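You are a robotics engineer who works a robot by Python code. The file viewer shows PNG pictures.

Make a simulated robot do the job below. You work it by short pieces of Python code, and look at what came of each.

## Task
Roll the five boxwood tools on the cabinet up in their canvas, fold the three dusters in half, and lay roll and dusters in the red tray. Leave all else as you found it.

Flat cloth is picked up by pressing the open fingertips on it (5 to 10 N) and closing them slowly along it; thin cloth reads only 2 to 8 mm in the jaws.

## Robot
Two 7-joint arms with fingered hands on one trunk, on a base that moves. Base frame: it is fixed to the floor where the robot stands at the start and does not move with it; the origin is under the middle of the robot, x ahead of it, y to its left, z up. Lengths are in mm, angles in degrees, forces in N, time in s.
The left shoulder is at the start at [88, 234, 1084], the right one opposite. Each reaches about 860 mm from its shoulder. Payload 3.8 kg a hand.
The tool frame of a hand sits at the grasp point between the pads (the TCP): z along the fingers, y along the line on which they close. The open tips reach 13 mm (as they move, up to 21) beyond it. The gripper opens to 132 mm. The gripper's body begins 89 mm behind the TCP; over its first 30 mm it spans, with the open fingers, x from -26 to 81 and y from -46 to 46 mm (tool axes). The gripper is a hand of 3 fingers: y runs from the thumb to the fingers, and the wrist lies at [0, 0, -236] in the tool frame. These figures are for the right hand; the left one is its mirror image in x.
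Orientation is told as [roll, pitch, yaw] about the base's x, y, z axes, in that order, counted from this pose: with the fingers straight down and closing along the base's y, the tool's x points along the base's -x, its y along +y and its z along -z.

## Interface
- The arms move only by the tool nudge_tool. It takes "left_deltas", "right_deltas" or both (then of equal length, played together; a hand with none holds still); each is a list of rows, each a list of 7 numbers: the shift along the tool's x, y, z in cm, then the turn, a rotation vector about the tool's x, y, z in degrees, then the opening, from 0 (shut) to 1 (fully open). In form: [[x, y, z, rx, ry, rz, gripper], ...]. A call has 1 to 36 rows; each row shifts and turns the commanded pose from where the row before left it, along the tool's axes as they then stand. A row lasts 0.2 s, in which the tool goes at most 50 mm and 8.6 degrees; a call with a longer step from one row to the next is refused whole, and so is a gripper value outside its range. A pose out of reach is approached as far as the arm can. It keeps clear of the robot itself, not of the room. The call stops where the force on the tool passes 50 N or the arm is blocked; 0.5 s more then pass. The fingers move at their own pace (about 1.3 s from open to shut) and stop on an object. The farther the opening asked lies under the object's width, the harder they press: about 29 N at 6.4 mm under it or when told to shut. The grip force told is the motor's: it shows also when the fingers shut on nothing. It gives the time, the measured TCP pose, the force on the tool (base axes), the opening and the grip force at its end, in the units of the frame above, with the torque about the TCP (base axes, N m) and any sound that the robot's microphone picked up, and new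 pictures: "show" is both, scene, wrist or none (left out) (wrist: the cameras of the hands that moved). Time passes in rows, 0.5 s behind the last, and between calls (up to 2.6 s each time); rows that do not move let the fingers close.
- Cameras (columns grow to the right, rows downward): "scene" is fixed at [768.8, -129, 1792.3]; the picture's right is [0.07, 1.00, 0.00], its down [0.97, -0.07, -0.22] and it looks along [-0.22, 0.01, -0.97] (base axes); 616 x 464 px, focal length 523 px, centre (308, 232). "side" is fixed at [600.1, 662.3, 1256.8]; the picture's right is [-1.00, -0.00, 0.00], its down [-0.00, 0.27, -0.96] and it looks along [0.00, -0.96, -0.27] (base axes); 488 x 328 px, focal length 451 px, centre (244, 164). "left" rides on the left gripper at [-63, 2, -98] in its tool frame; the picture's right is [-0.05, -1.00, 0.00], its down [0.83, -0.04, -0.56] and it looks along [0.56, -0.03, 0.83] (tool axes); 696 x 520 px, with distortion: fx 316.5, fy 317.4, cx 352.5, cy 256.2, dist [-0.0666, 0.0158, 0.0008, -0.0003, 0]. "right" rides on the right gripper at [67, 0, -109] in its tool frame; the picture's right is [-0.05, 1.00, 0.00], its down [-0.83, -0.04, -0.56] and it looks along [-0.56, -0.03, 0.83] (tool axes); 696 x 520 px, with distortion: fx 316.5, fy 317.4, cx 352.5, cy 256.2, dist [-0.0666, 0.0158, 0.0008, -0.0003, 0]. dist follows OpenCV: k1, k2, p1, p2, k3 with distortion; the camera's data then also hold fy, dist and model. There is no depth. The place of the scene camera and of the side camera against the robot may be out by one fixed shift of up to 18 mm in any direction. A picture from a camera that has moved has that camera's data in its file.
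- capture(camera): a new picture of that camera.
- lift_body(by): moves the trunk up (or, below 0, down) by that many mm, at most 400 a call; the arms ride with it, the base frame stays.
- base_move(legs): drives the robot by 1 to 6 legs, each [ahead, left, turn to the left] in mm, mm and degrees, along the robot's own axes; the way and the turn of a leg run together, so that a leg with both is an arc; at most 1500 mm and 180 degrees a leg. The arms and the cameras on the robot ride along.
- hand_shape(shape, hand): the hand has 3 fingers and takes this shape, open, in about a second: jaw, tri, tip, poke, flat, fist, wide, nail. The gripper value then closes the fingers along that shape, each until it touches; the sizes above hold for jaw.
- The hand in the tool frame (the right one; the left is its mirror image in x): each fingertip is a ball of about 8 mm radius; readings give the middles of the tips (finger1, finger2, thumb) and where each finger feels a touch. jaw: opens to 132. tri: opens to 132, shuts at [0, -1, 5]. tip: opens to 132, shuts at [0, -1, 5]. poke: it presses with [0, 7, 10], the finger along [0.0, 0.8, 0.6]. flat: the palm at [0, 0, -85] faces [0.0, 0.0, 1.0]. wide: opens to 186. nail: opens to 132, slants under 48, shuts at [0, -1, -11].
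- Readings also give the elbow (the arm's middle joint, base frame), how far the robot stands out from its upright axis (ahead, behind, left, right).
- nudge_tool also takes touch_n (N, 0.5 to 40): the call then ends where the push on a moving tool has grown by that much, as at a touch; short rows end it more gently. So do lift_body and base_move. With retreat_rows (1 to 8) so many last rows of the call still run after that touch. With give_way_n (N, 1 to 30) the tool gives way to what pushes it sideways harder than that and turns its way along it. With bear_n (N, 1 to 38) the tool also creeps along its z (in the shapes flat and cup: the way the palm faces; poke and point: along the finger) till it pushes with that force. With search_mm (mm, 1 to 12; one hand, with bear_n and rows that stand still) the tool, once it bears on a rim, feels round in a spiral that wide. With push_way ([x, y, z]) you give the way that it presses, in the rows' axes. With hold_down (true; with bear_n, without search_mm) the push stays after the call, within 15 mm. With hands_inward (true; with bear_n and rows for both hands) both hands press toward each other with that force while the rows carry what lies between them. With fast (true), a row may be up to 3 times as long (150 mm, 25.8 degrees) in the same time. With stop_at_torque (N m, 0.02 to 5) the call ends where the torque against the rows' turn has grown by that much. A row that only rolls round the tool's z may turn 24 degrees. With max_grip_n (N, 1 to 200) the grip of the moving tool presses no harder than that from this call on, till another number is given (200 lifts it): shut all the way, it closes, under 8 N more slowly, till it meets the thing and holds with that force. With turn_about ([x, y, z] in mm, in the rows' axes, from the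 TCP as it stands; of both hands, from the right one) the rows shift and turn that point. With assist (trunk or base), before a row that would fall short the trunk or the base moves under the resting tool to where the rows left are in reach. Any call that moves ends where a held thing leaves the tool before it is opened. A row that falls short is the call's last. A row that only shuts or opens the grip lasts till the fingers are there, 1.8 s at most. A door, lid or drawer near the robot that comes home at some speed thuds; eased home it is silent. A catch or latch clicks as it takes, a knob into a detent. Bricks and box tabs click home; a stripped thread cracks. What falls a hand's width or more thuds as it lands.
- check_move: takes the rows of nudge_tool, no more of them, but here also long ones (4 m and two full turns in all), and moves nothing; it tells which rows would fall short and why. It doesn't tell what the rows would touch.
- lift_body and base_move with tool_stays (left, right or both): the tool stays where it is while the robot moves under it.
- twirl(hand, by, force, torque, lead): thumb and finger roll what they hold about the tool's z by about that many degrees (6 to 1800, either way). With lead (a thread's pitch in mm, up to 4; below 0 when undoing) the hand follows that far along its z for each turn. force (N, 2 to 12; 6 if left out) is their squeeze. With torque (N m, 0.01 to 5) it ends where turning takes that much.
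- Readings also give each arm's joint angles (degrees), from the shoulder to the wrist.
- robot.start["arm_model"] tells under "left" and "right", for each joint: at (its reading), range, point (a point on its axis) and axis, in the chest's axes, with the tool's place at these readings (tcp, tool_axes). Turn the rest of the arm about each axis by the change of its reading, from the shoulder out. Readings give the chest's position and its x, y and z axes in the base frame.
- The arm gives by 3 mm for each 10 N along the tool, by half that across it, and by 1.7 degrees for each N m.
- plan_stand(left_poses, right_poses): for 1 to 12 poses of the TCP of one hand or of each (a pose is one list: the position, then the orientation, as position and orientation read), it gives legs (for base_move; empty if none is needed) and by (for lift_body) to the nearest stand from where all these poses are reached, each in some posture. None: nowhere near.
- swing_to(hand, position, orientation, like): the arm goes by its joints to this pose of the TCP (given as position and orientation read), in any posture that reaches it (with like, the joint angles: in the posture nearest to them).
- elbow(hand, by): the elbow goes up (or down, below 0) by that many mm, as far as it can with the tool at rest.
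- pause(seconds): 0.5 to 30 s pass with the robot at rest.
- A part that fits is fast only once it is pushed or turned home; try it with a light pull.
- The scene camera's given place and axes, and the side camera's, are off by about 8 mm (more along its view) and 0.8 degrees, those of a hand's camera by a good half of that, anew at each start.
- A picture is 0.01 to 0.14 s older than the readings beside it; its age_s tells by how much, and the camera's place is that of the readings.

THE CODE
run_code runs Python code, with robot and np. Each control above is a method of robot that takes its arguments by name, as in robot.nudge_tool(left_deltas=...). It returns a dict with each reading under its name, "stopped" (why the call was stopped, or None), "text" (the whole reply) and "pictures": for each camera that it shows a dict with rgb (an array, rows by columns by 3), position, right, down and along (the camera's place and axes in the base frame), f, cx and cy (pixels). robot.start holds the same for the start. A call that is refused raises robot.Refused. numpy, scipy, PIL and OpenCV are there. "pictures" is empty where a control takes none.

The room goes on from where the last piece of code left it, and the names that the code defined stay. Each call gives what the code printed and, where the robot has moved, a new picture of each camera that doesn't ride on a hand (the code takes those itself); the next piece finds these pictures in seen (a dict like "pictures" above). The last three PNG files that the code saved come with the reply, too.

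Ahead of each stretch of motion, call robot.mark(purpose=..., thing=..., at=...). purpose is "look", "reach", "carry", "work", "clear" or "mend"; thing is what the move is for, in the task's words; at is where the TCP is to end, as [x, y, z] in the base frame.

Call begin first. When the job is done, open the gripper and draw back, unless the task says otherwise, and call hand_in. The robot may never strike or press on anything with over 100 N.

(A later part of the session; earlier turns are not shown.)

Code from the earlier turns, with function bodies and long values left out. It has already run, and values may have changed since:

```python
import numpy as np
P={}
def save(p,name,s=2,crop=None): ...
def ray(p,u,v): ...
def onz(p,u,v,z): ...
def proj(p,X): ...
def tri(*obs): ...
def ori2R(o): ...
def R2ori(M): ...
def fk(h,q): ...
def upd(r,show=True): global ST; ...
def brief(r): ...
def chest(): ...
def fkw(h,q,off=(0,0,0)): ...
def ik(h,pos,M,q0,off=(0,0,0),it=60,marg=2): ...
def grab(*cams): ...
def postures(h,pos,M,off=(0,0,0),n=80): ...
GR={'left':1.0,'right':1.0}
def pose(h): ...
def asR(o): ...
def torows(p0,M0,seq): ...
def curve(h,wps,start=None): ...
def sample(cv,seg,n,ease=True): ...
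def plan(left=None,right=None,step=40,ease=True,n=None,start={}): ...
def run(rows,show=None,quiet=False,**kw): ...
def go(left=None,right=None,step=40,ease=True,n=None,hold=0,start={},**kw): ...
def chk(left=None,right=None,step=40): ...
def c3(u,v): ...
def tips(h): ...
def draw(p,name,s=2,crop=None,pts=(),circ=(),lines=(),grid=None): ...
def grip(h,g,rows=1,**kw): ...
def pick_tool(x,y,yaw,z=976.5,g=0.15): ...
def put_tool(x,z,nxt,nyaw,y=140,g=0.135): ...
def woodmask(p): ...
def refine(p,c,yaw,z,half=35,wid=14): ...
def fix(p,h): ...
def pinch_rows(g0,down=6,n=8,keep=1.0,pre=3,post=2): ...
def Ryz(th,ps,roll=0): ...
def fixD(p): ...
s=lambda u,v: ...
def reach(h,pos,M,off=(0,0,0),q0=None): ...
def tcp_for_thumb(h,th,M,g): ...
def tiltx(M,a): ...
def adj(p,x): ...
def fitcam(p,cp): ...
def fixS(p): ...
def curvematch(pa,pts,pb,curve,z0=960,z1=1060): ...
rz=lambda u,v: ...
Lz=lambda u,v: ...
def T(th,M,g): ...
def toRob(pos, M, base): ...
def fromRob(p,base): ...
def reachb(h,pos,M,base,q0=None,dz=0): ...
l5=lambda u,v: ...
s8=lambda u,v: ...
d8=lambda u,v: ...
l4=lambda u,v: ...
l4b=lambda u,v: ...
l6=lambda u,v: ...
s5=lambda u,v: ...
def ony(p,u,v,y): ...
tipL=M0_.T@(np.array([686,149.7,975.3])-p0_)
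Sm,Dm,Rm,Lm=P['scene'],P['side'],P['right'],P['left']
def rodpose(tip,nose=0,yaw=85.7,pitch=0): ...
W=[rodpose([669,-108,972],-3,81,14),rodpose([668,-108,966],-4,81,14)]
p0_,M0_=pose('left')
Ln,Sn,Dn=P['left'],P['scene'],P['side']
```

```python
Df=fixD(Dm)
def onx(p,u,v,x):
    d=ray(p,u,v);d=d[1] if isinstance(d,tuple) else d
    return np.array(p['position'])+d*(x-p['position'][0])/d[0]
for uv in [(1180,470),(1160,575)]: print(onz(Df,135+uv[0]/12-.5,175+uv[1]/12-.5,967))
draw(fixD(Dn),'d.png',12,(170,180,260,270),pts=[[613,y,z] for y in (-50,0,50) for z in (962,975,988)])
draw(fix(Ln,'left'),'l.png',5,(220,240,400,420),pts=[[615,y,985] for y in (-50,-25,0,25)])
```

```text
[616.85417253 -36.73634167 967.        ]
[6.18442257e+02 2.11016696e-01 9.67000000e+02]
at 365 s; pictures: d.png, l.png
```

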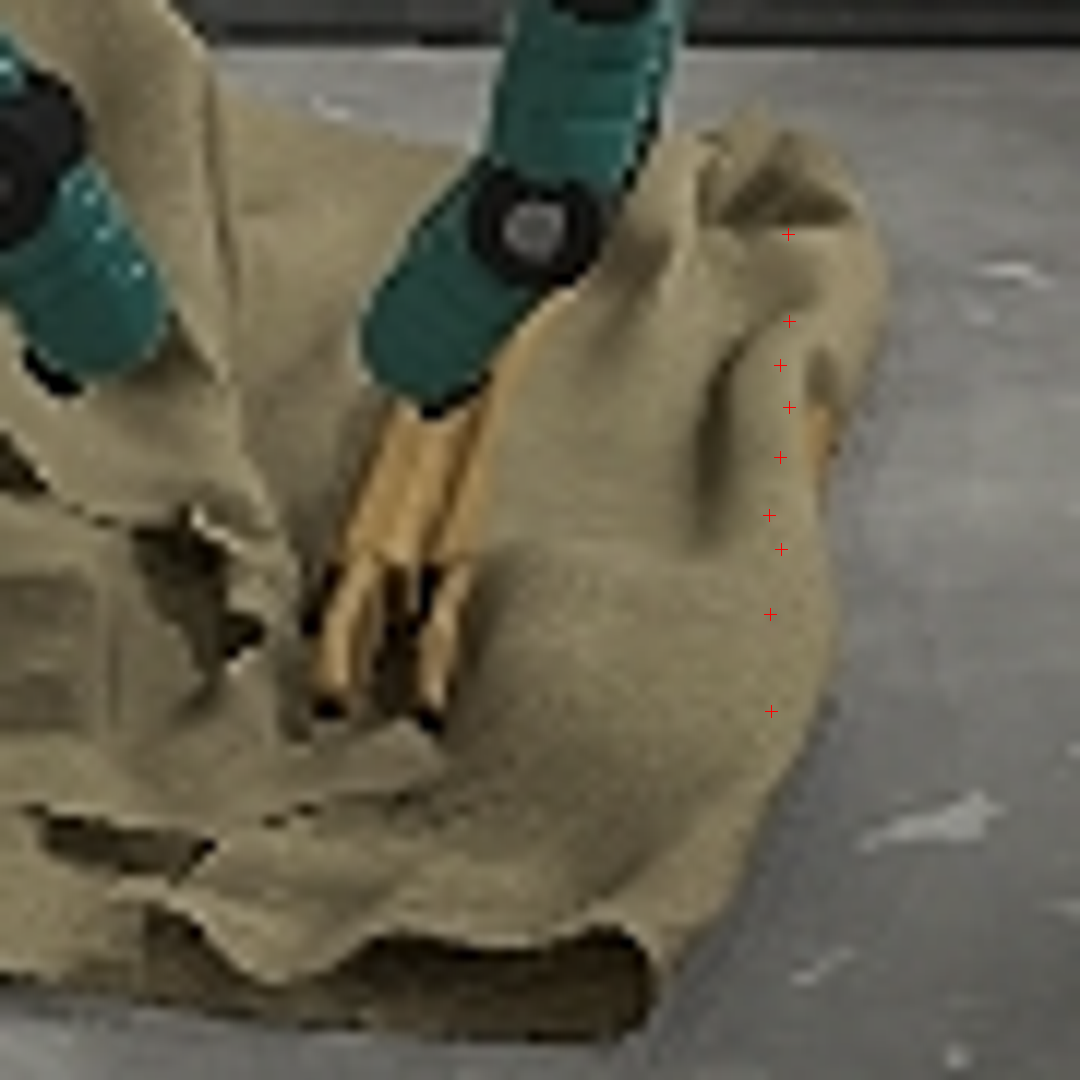

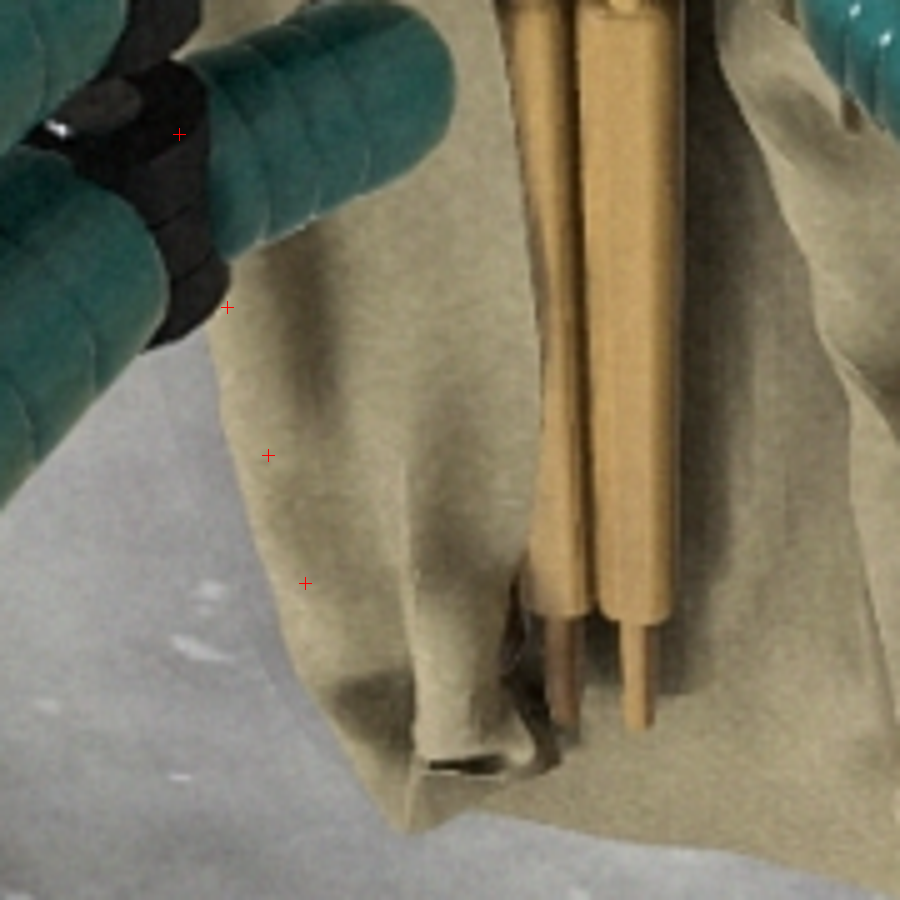

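```python
robot.mark(purpose='mend',thing='canvas, pressed in at the near fold',at=[615,-8,985])
Mg=Ryz(-8,87)
r=go(left=[([640,20,1018],Ryz(-3,86),0.2),([616,-8,1003],Mg,0.18),([616,-8,985],Mg,0.18)],step=16,touch_n=4,show='wrist')
save(P['left'],'l0.png',3,(180,100,520,440))
r=run({'left':[[0,0,0,0,0,0,0]]*2},max_grip_n=10)
r=go(left=[([608,-8,1001],Mg,0)],step=6,show='wrist')
grab('side');save(P['left'],'l.png',3,(180,100,520,440));save(P['side'],'d.png',10,(160,160,290,280))
```

```text
t 369.8 stopped: None
  left [616.8, -9.0, 985.3] [-8.0, -0.1, 87.1] F [-0.2, -0.3, -0.2] w 23.5 gf 0.1 q [125.2, 14.1, -94.1, 90.4, 106.8, -68.3, -85.4]
  right [752.2, -118.7, 1054.8] [0.2, -0.3, -97.0] F [0.3, 0.0, 0.0] w 0.2 gf 10.1 q [116.4, 70.0, -100.9, 93.9, 113.0, -81.2, 49.3]
t 372.0 stopped: None
  left [617.1, -8.7, 986.0] [-8.1, -0.1, 87.1] F [-0.7, -0.1, 0.4] w 0.0 gf 10.6 q [125.3, 14.1, -94.2, 90.5, 106.7, -68.3, -85.3]
  right [752.1, -118.7, 1054.8] [0.2, -0.3, -97.0] F [0.1, 0.0, 0.2] w 0.2 gf 10.1 q [116.4, 70.0, -100.9, 93.9, 113.0, -81.2, 49.3]
t 373.6 stopped: None
  left [607.9, -7.9, 1000.6] [-8.0, -0.4, 87.1] F [-0.3, 0.0, -0.1] w 0.0 gf 9.9 q [127.1, 14.8, -93.4, 91.6, 108.6, -69.1, -84.9]
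  right [752.1, -118.6, 1054.8] [0.2, -0.3, -97.0] F [0.2, 0.1, 0.1] w 0.2 gf 10.2 q [116.2, 69.9, -100.9, 93.8, 113.0, -81.1, 49.3]
at 374 s; pictures: scene, side, l0.png, l.png, d.png
```

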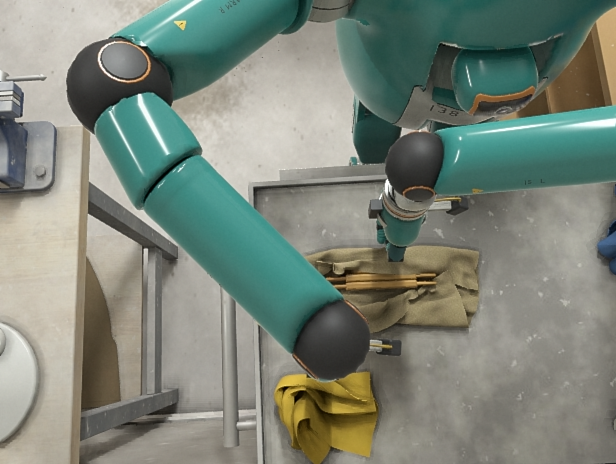

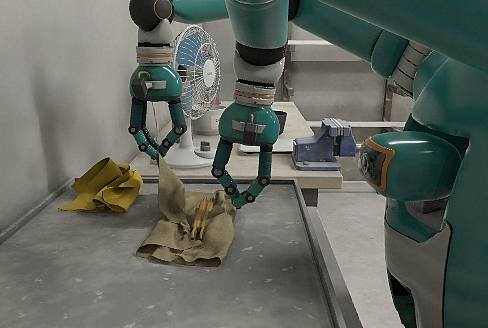

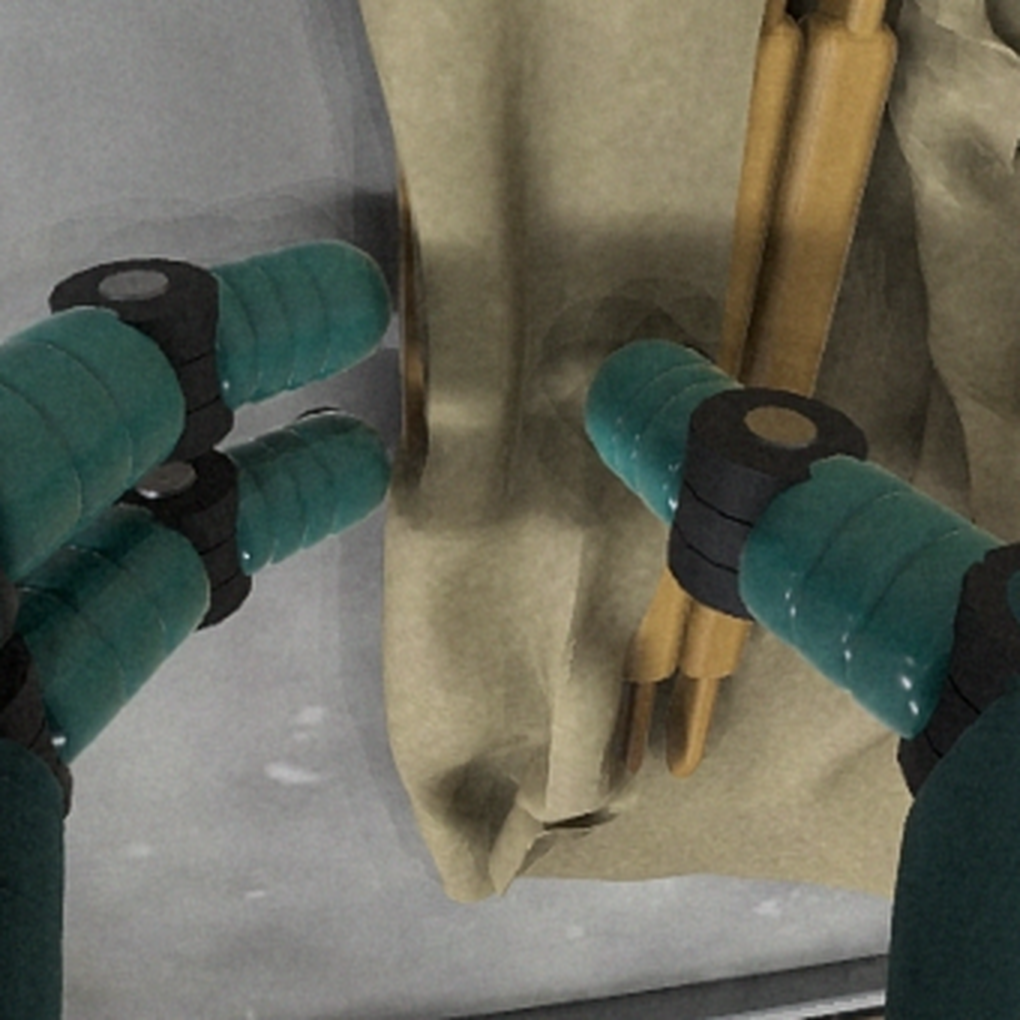

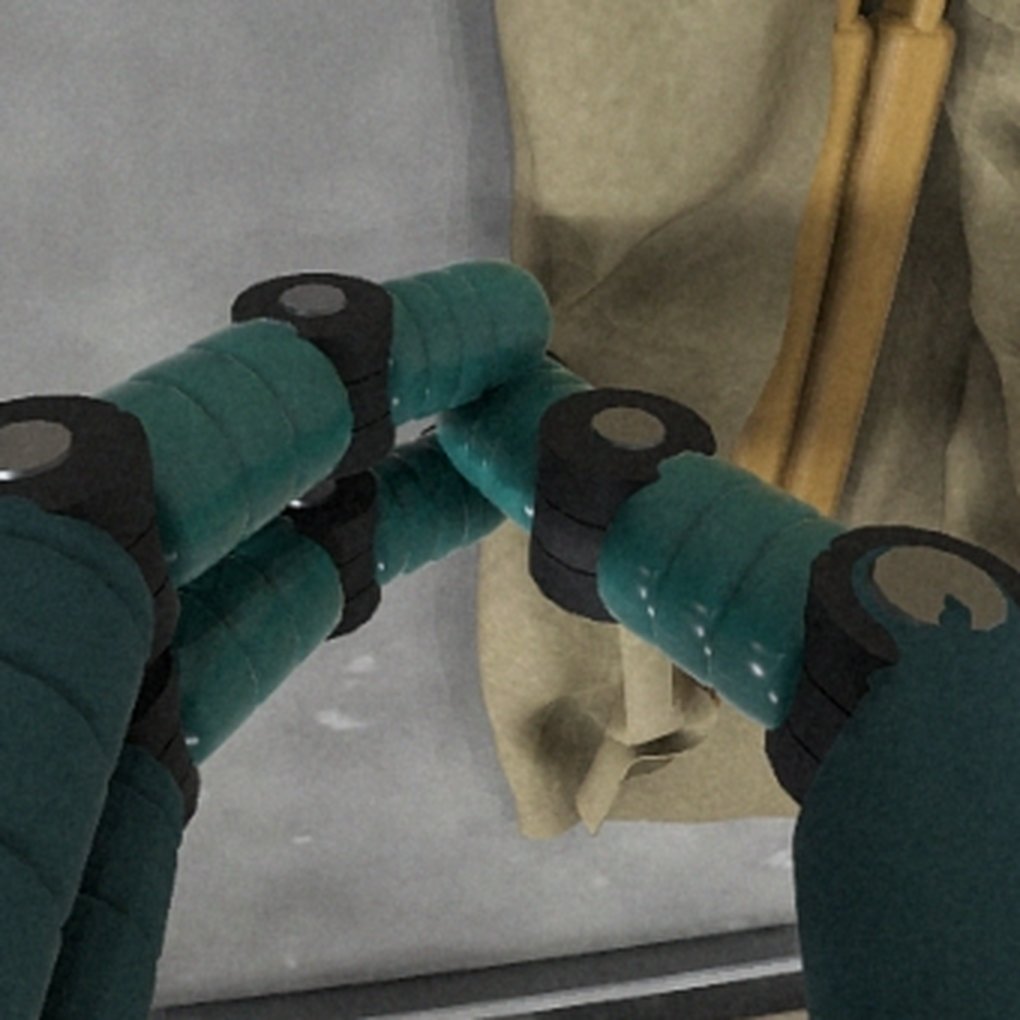

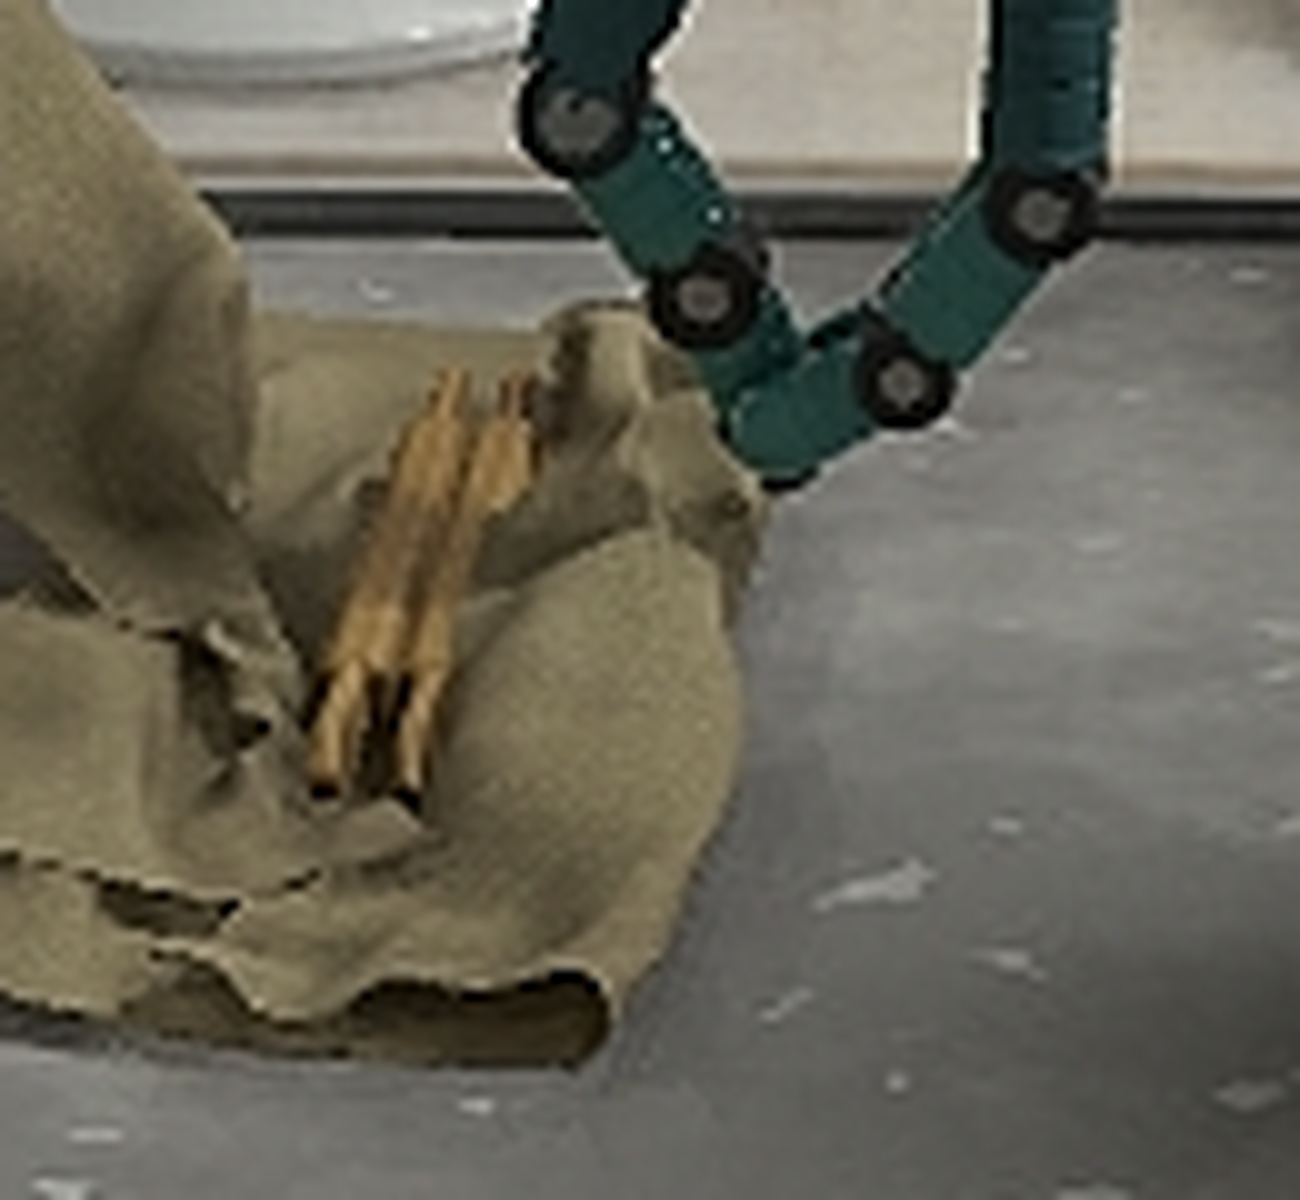

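```python
robot.mark(purpose='mend',thing='canvas, pressed in at the near fold',at=[606,0,1012])
r=go(left=[([607,-7,1002],Mg,0.15),([604,4,1012],Mg,0.28)],n=6,hold=1,show='both')
grab('side');save(P['left'],'l.png',3,(180,60,520,440));save(P['side'],'d.png',10,(160,160,290,280));draw(fixS(P['scene']),'s.png',7,(295,230,490,335),grid=(970,range(600,751,25),range(-150,151,25)))
```

```text
t 376.0 stopped: None
  left [604.0, 3.8, 1012.9] [-8.0, -0.4, 87.1] F [-0.2, -0.2, -0.1] w 35.4 gf 0.0 q [127.8, 17.5, -92.5, 94.7, 109.0, -69.8, -84.2]
  right [752.2, -118.7, 1054.8] [0.2, -0.3, -97.0] F [0.3, 0.1, -0.1] w 0.2 gf 10.0 q [116.2, 69.9, -100.9, 93.8, 113.0, -81.1, 49.3]
at 376 s; pictures: scene, side, l.png, d.png, s.png
```

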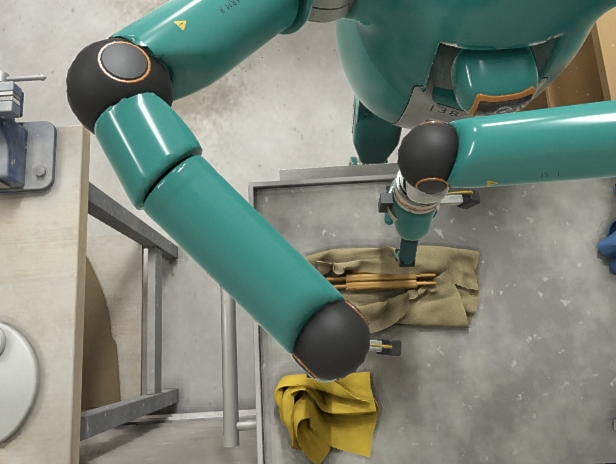

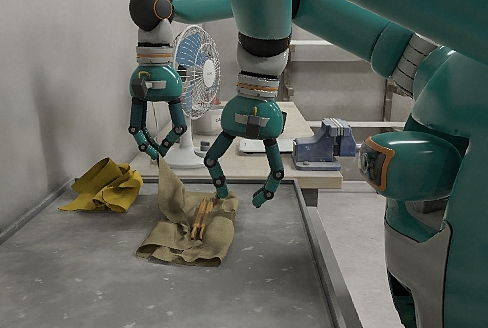

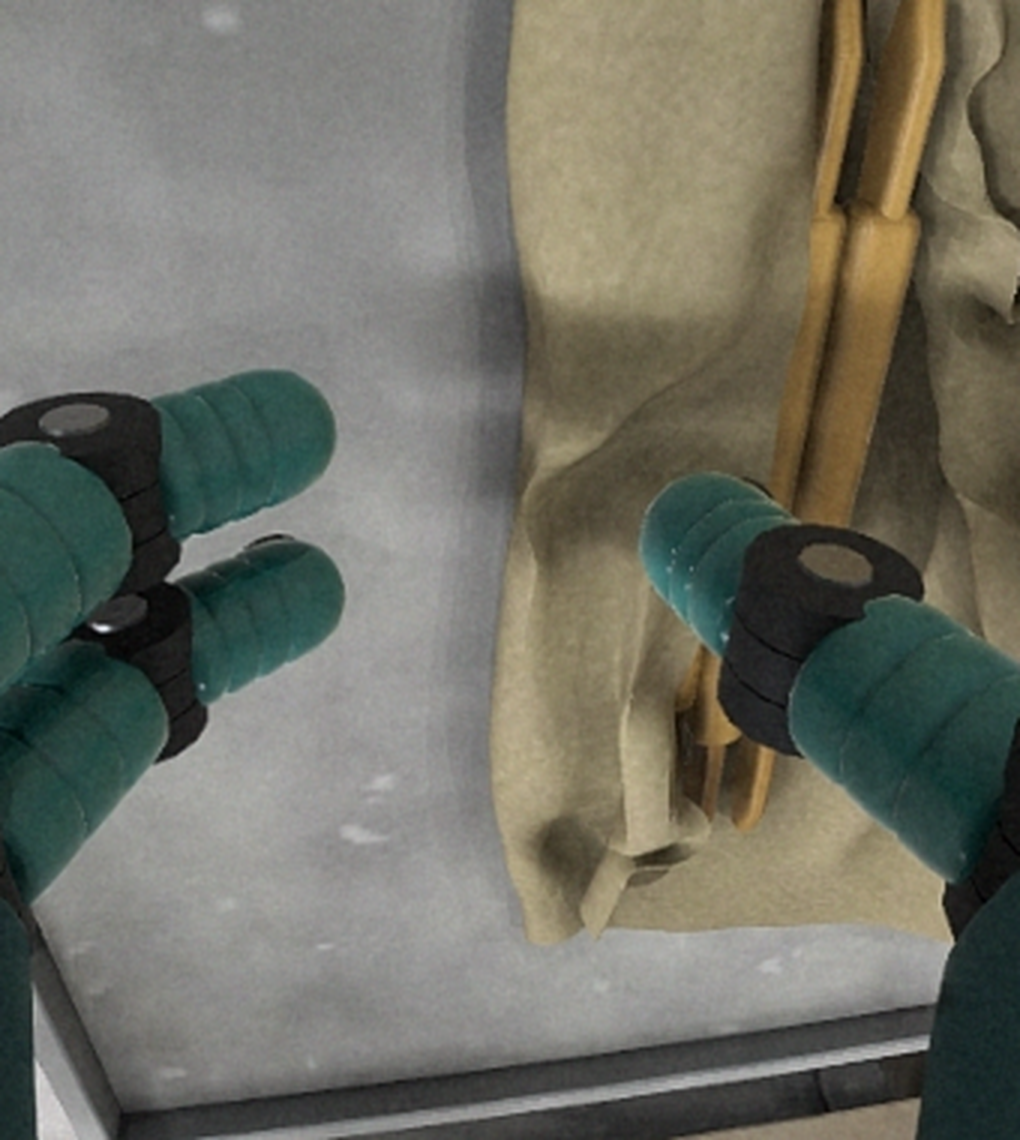

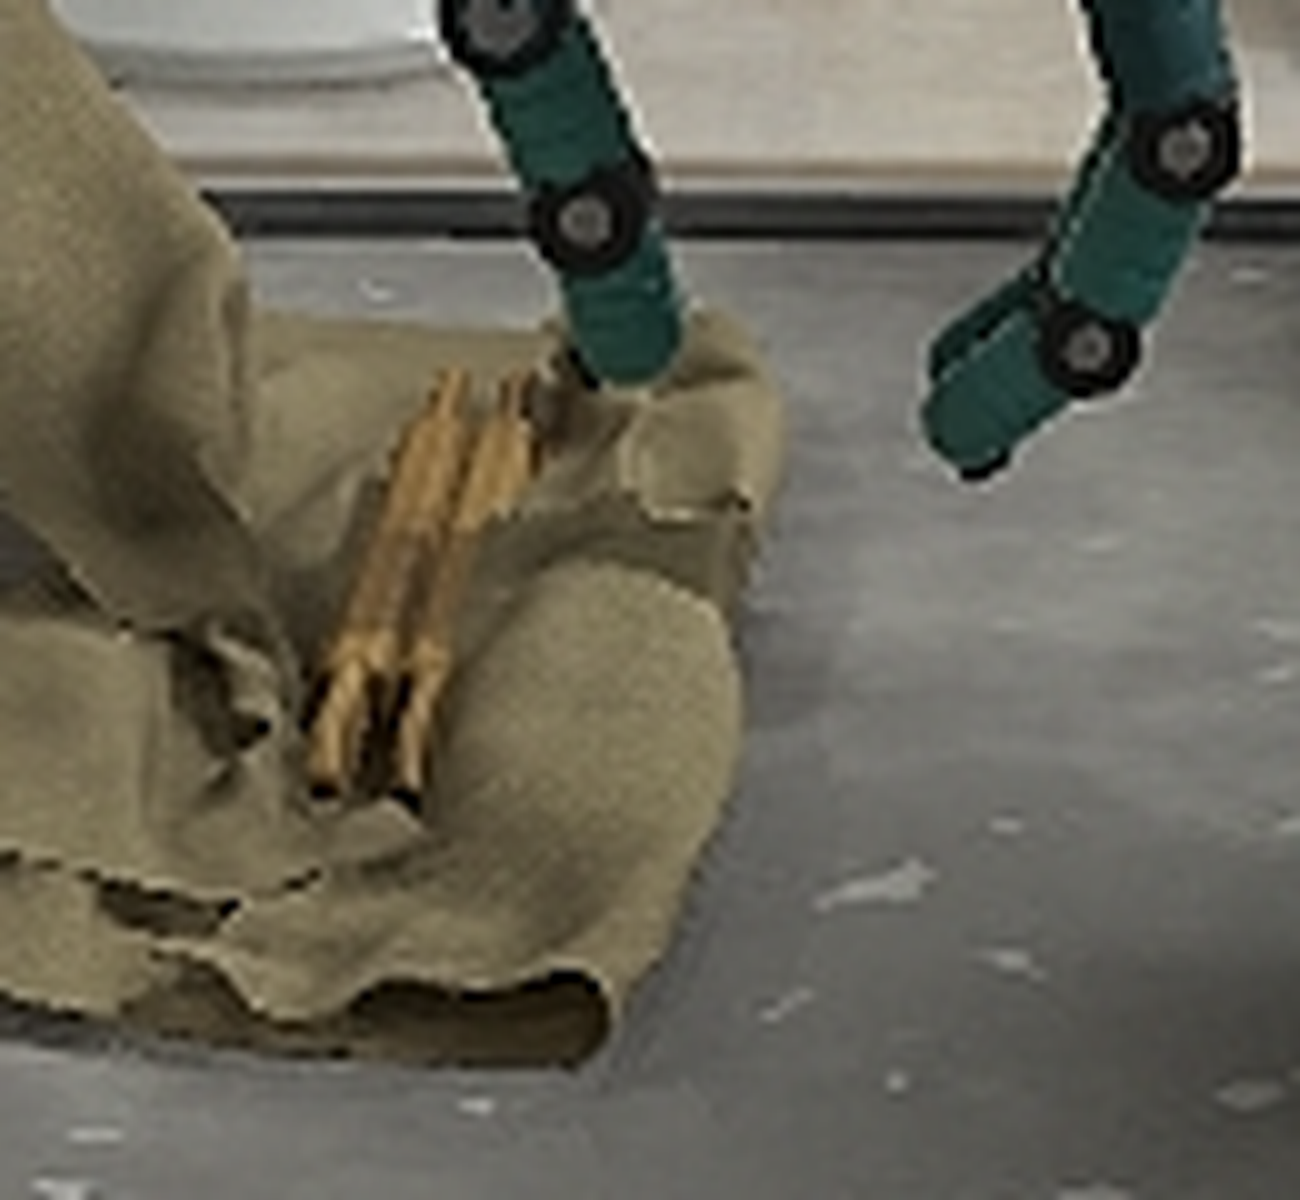

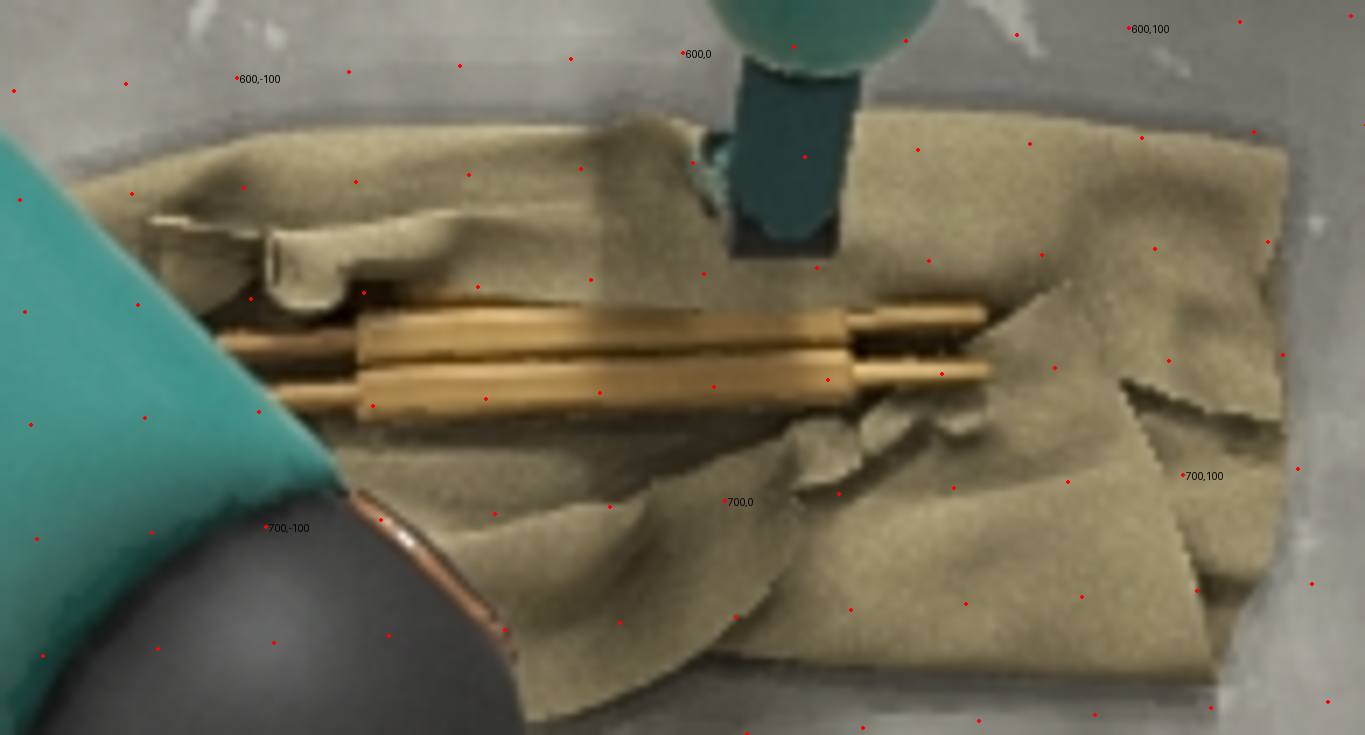

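```python
grab('scene','side','left','right')
print(pose('left'),pose('right'),GR)
```

```text
(array([ 604. ,    3.8, 1012.9]), array([[-5.05917072e-02, -9.88950733e-01,  1.39344635e-01],
       [-9.98695019e-01,  5.10709324e-02, -1.36710697e-04],
       [-6.98126030e-03, -1.39169709e-01, -9.90243937e-01]])) (array([ 752.2, -118.7, 1054.8]), array([[ 0.12186767,  0.99254233,  0.00282653],
       [ 0.99253255, -0.12185046, -0.00562231],
       [-0.00523596,  0.0034906 , -0.9999802 ]])) {'left': 0.28, 'right': 0.0}
at 379 s; pictures: none, as the robot has not moved
```

```python
draw(fixS(P['scene']),'a.png',s=4,crop=(230,60,560,330),grid=(965,range(500,951,50),range(-200,451,50)))
draw(fix(P['left'],'left'),'b.png',s=1.7,grid=(965,range(550,851,50),range(-200,251,50)))
draw(fix(P['right'],'right'),'c.png',s=1.7,grid=(965,range(550,851,50),range(-200,251,50)))
```

```text
at 379 s; pictures: a.png, b.png, c.png
```

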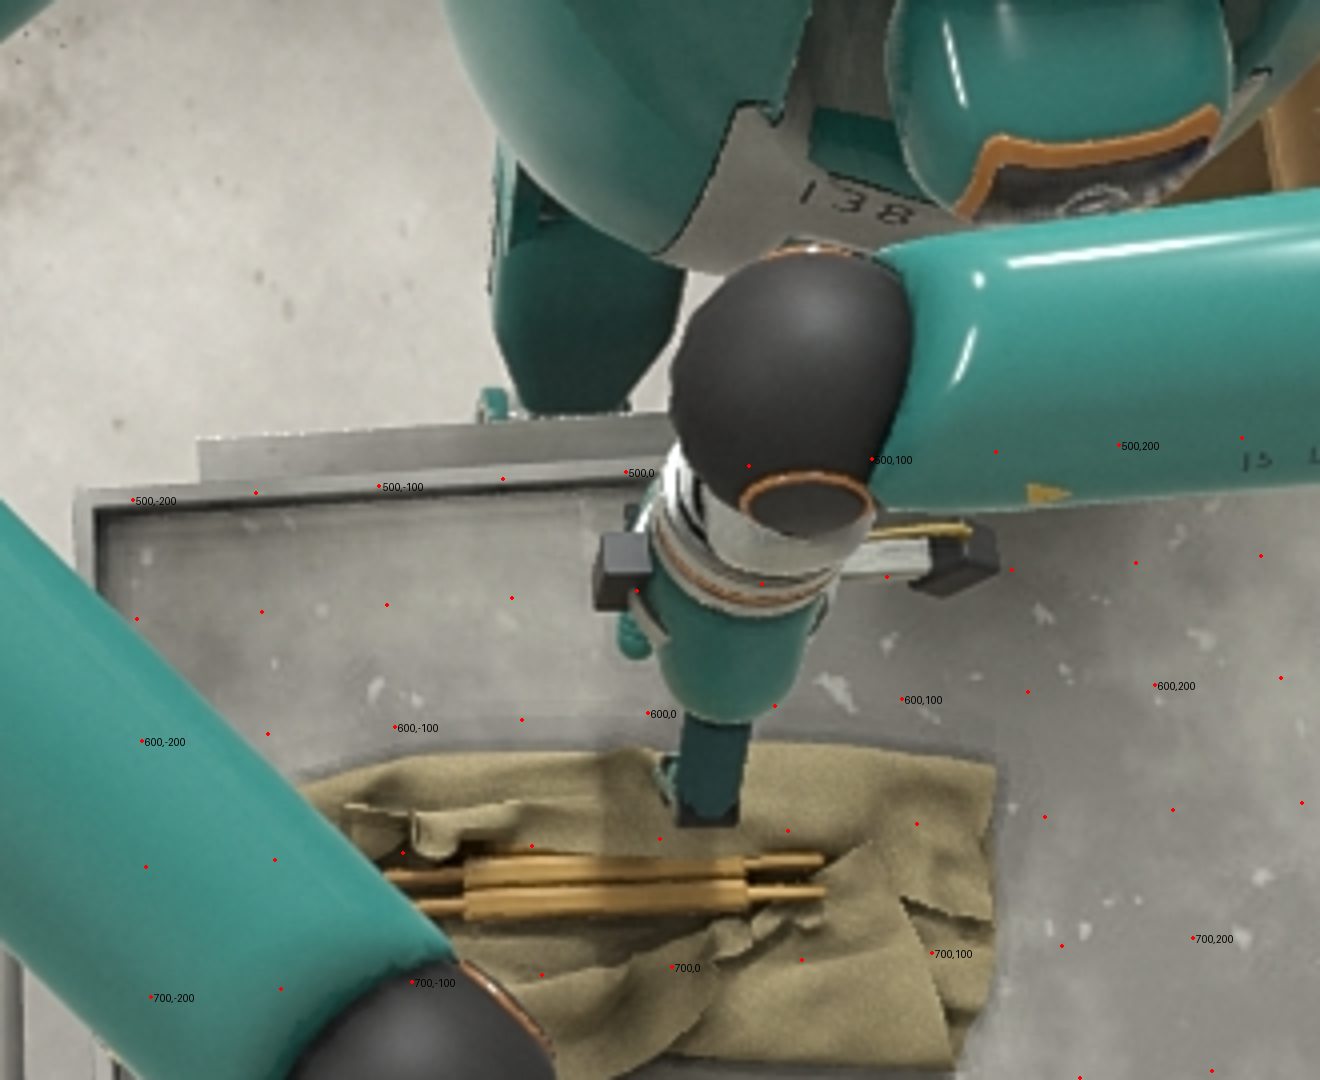

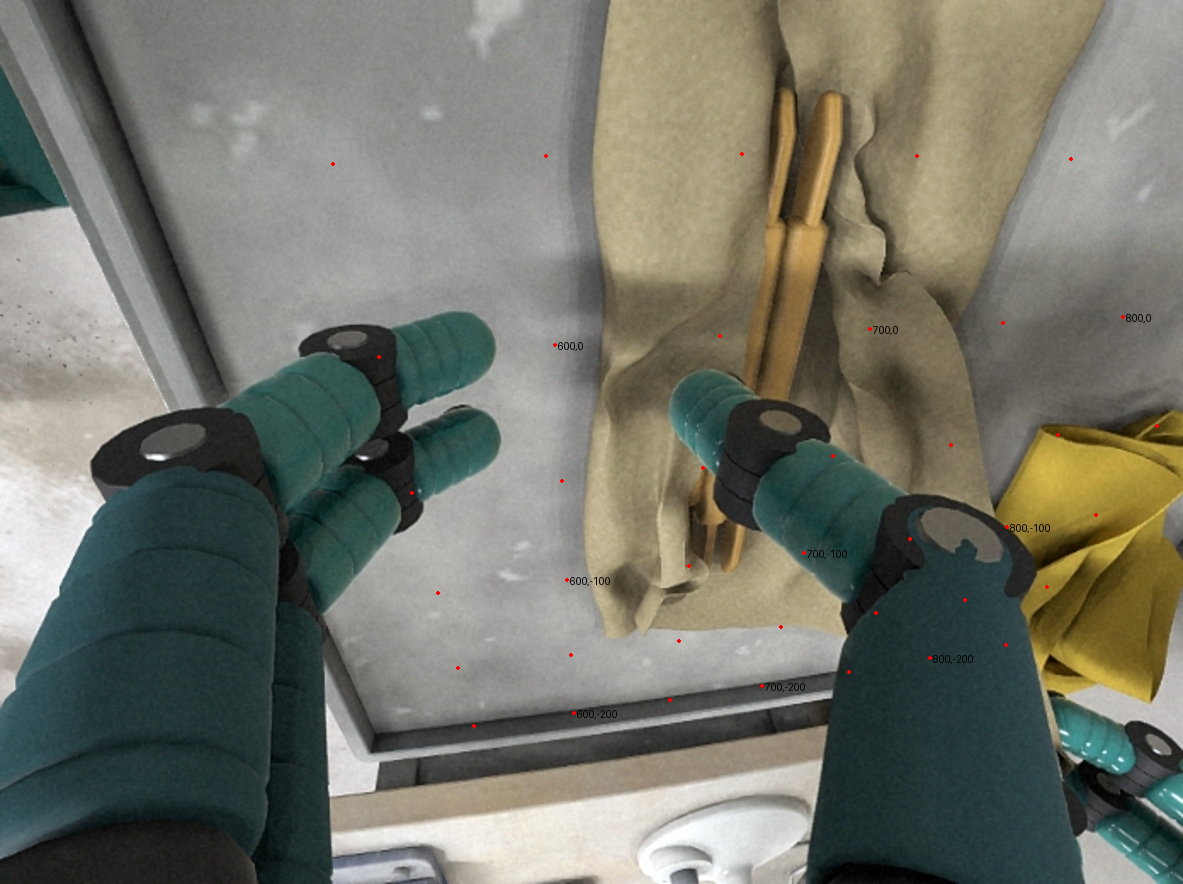

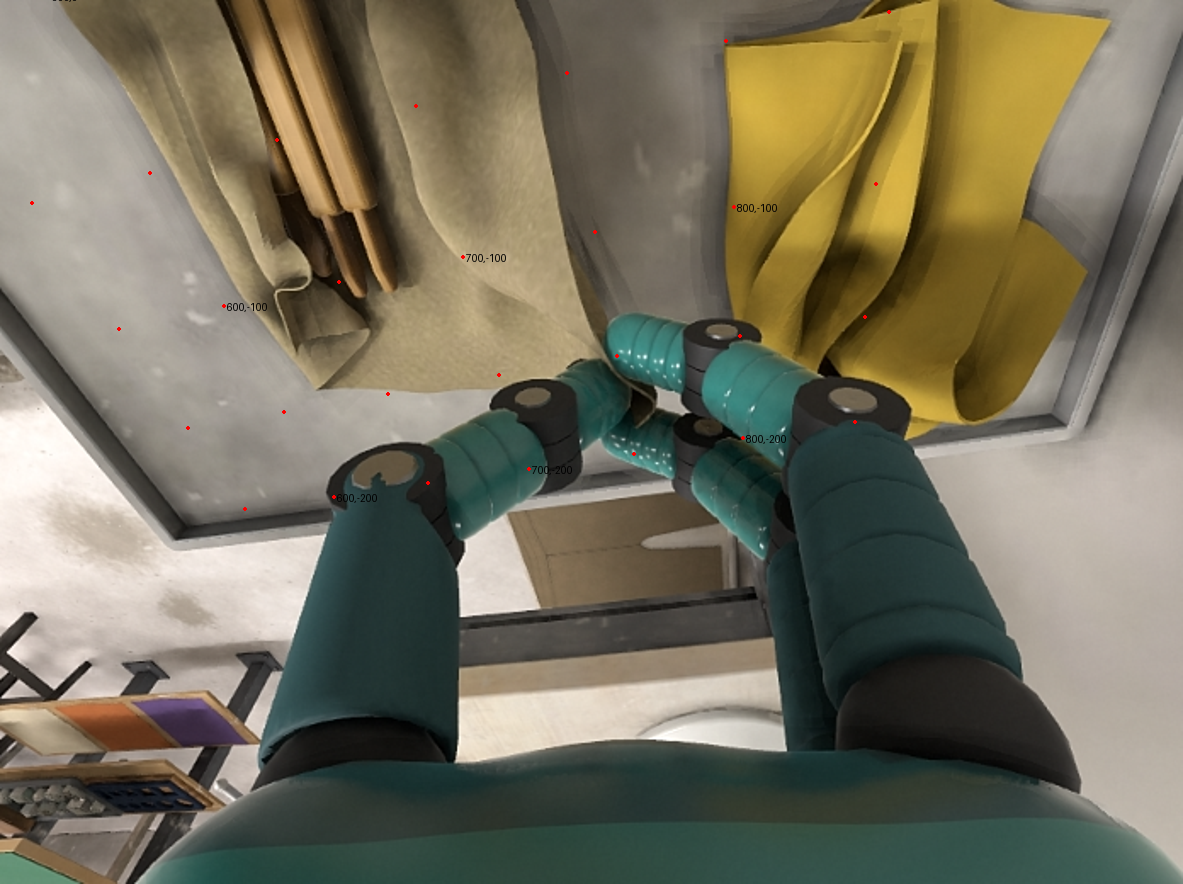

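```python
robot.mark(purpose="mend",thing="canvas (outer layer's left corner)",at=[672,84,1015])
r=go(left=[([640,45,1025],Ryz(-3,90),0.22),([672,84,1015],Ryz(0,92),0.2)],show='both')
grab('side')
draw(fix(P['left'],'left'),'b.png',s=1.8,grid=(968,range(550,851,25),range(-200,251,25)))
draw(fixD(P['side']),'c.png',s=4,crop=(110,130,330,300),grid=(968,range(550,851,50),range(-200,251,50)))
draw(fixS(P['scene']),'a.png',s=6,crop=(290,200,520,350))
```

```text
t 380.4 stopped: None
  left [672.1, 84.4, 1014.8] [0.1, 0.0, 92.1] F [-0.1, 0.0, 0.1] w 26.0 gf 0.0 q [120.5, 29.7, -93.9, 90.6, 114.4, -74.0, -98.1]
  right [752.0, -118.8, 1055.1] [0.3, -0.3, -97.0] F [0.2, 0.0, 0.0] w 0.2 gf 9.9 q [116.5, 70.1, -100.8, 94.0, 113.0, -81.2, 49.4]
at 381 s; pictures: scene, side, b.png, c.png, a.png
```

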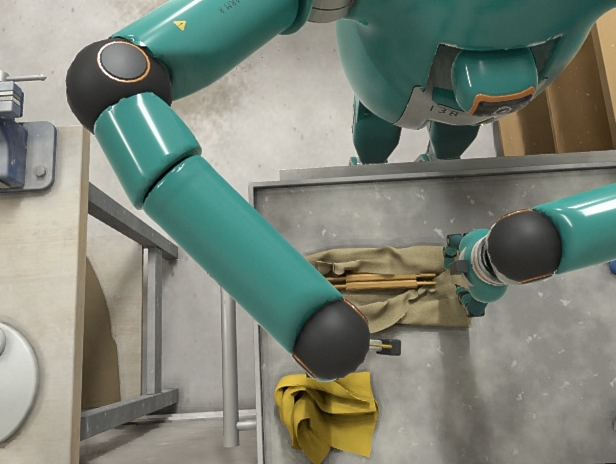

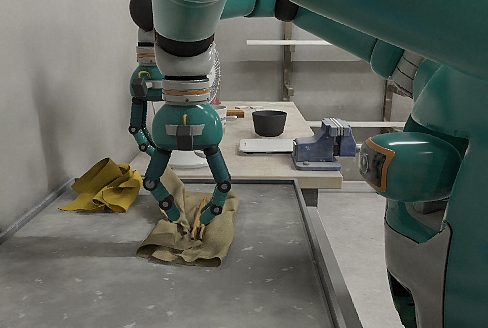

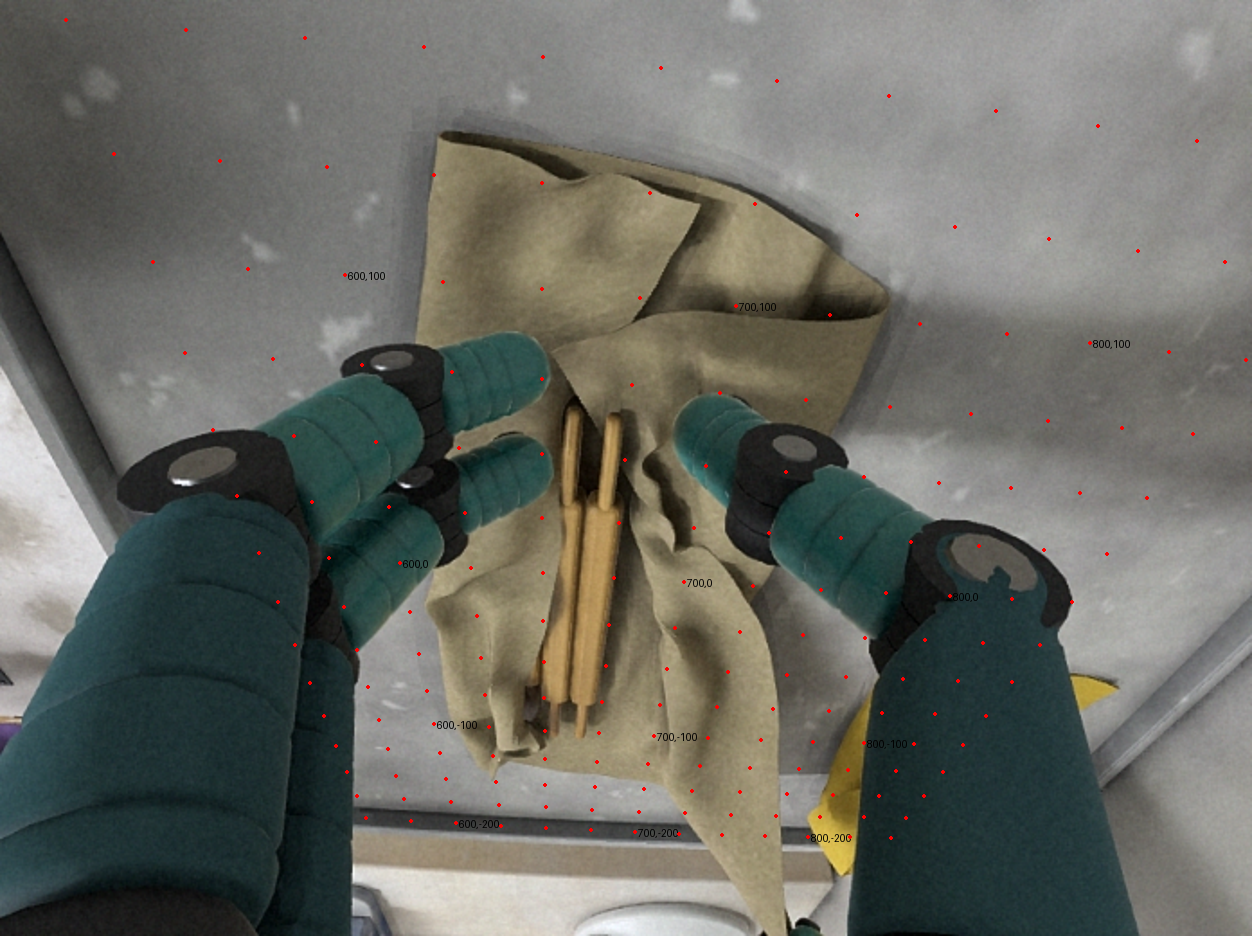

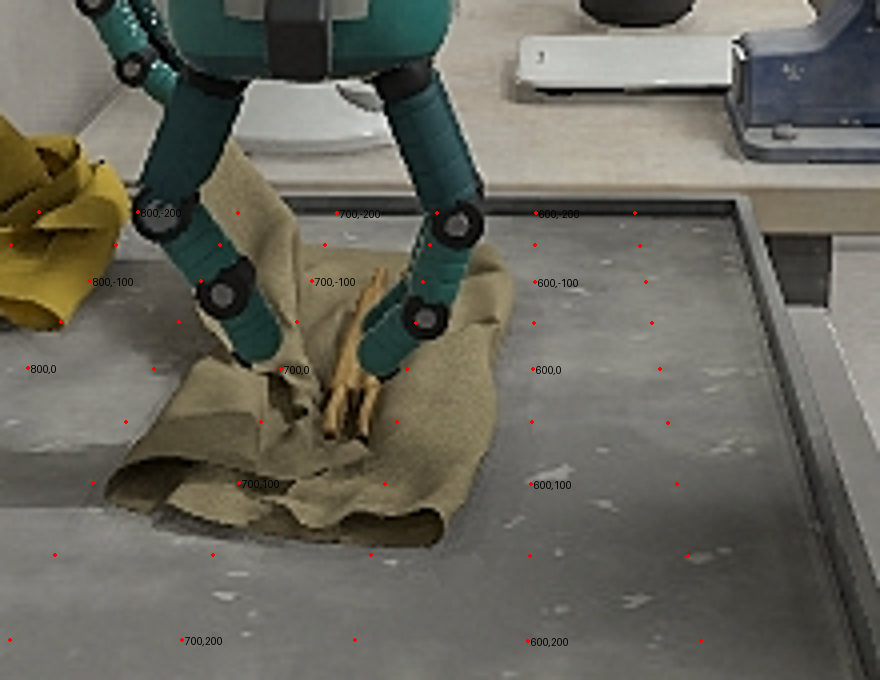

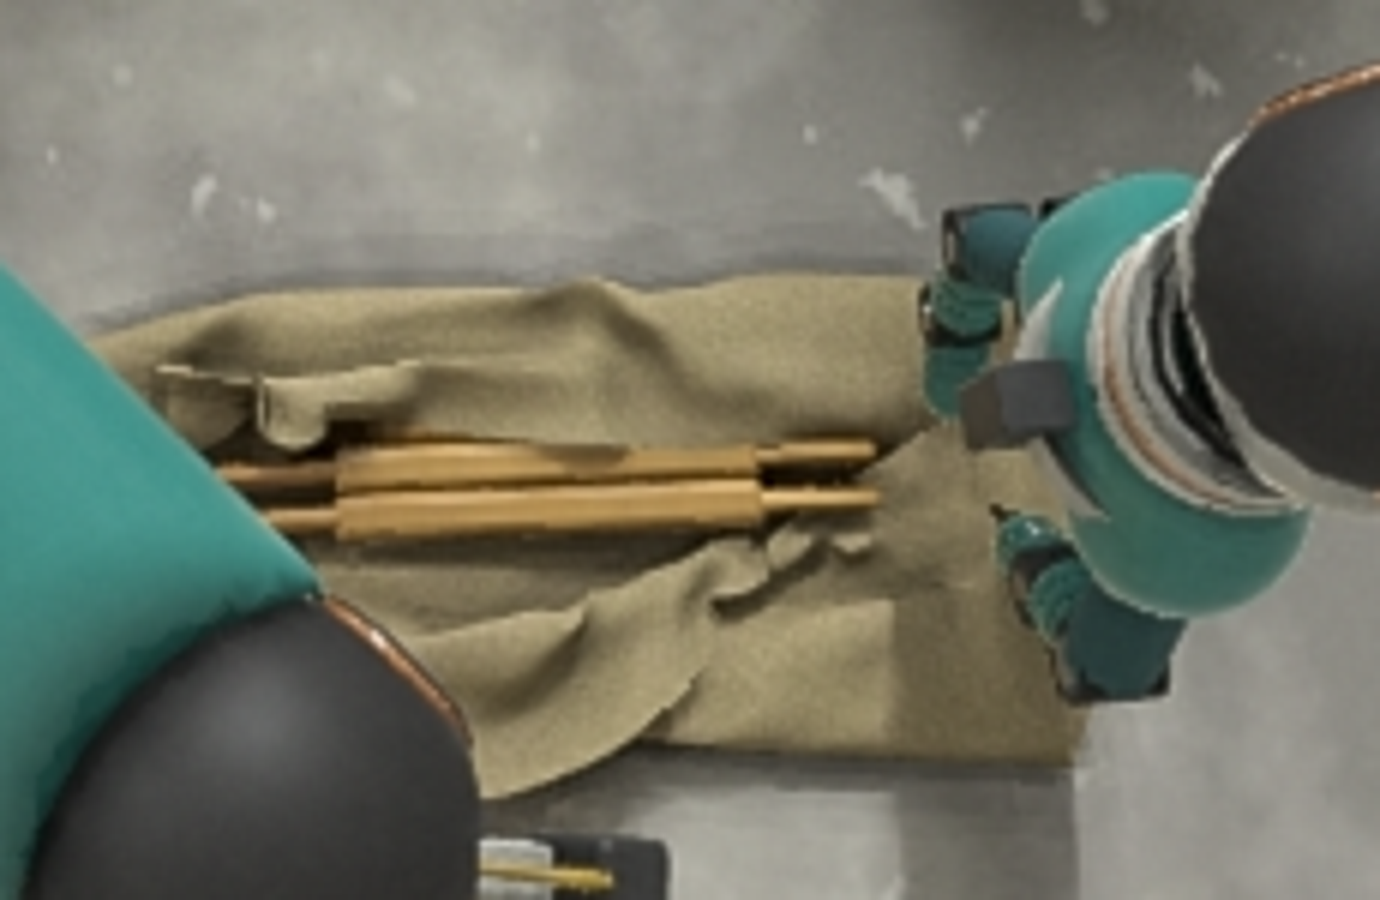

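```python
pl=fix(P['left'],'left');ps=fixD(P['side']);pc=fixS(P['scene'])
save(P['left'],'b.png',s=5,crop=(270,130,510,330))
save(P['side'],'c.png',s=11,crop=(130,205,240,275))
print(tri((pl,308.3,195.6),(pc,290+925/6,200+430/6)))
print(tri((pl,308.3,195.6),(ps,201.3,242.5)))
print('tool5 tip',tri((pl,616/1.8,410/1.8),(pc,290+882/6,200+495/6)))
print('tool4 tip',tri((pl,574/1.8,405/1.8),(pc,290+876/6,200+447/6)))
print('fold end',tri((pl,888/1.8,300/1.8),(ps,110+105/4,130+492/4)))
print('flap corner',tri((pl,700/1.8,205/1.8),(ps,110+262/4,130+505/4)))
```

```text
(array([654.9,  78.4, 957.2]), [2.3, 2.3])
(array([655.9,  85.7, 973.4]), [1.5, 1.5])
tool5 tip (array([672.8,  63.9, 962.6]), [1.3, 1.3])
tool4 tip (array([660.3,  64. , 961.9]), [1.3, 1.3])
fold end (array([742.8, 104.4, 965.3]), [1.8, 1.8])
flap corner (array([687.3, 123.8, 971.3]), [0.4, 0.4])
at 381 s; pictures: b.png, c.png
```

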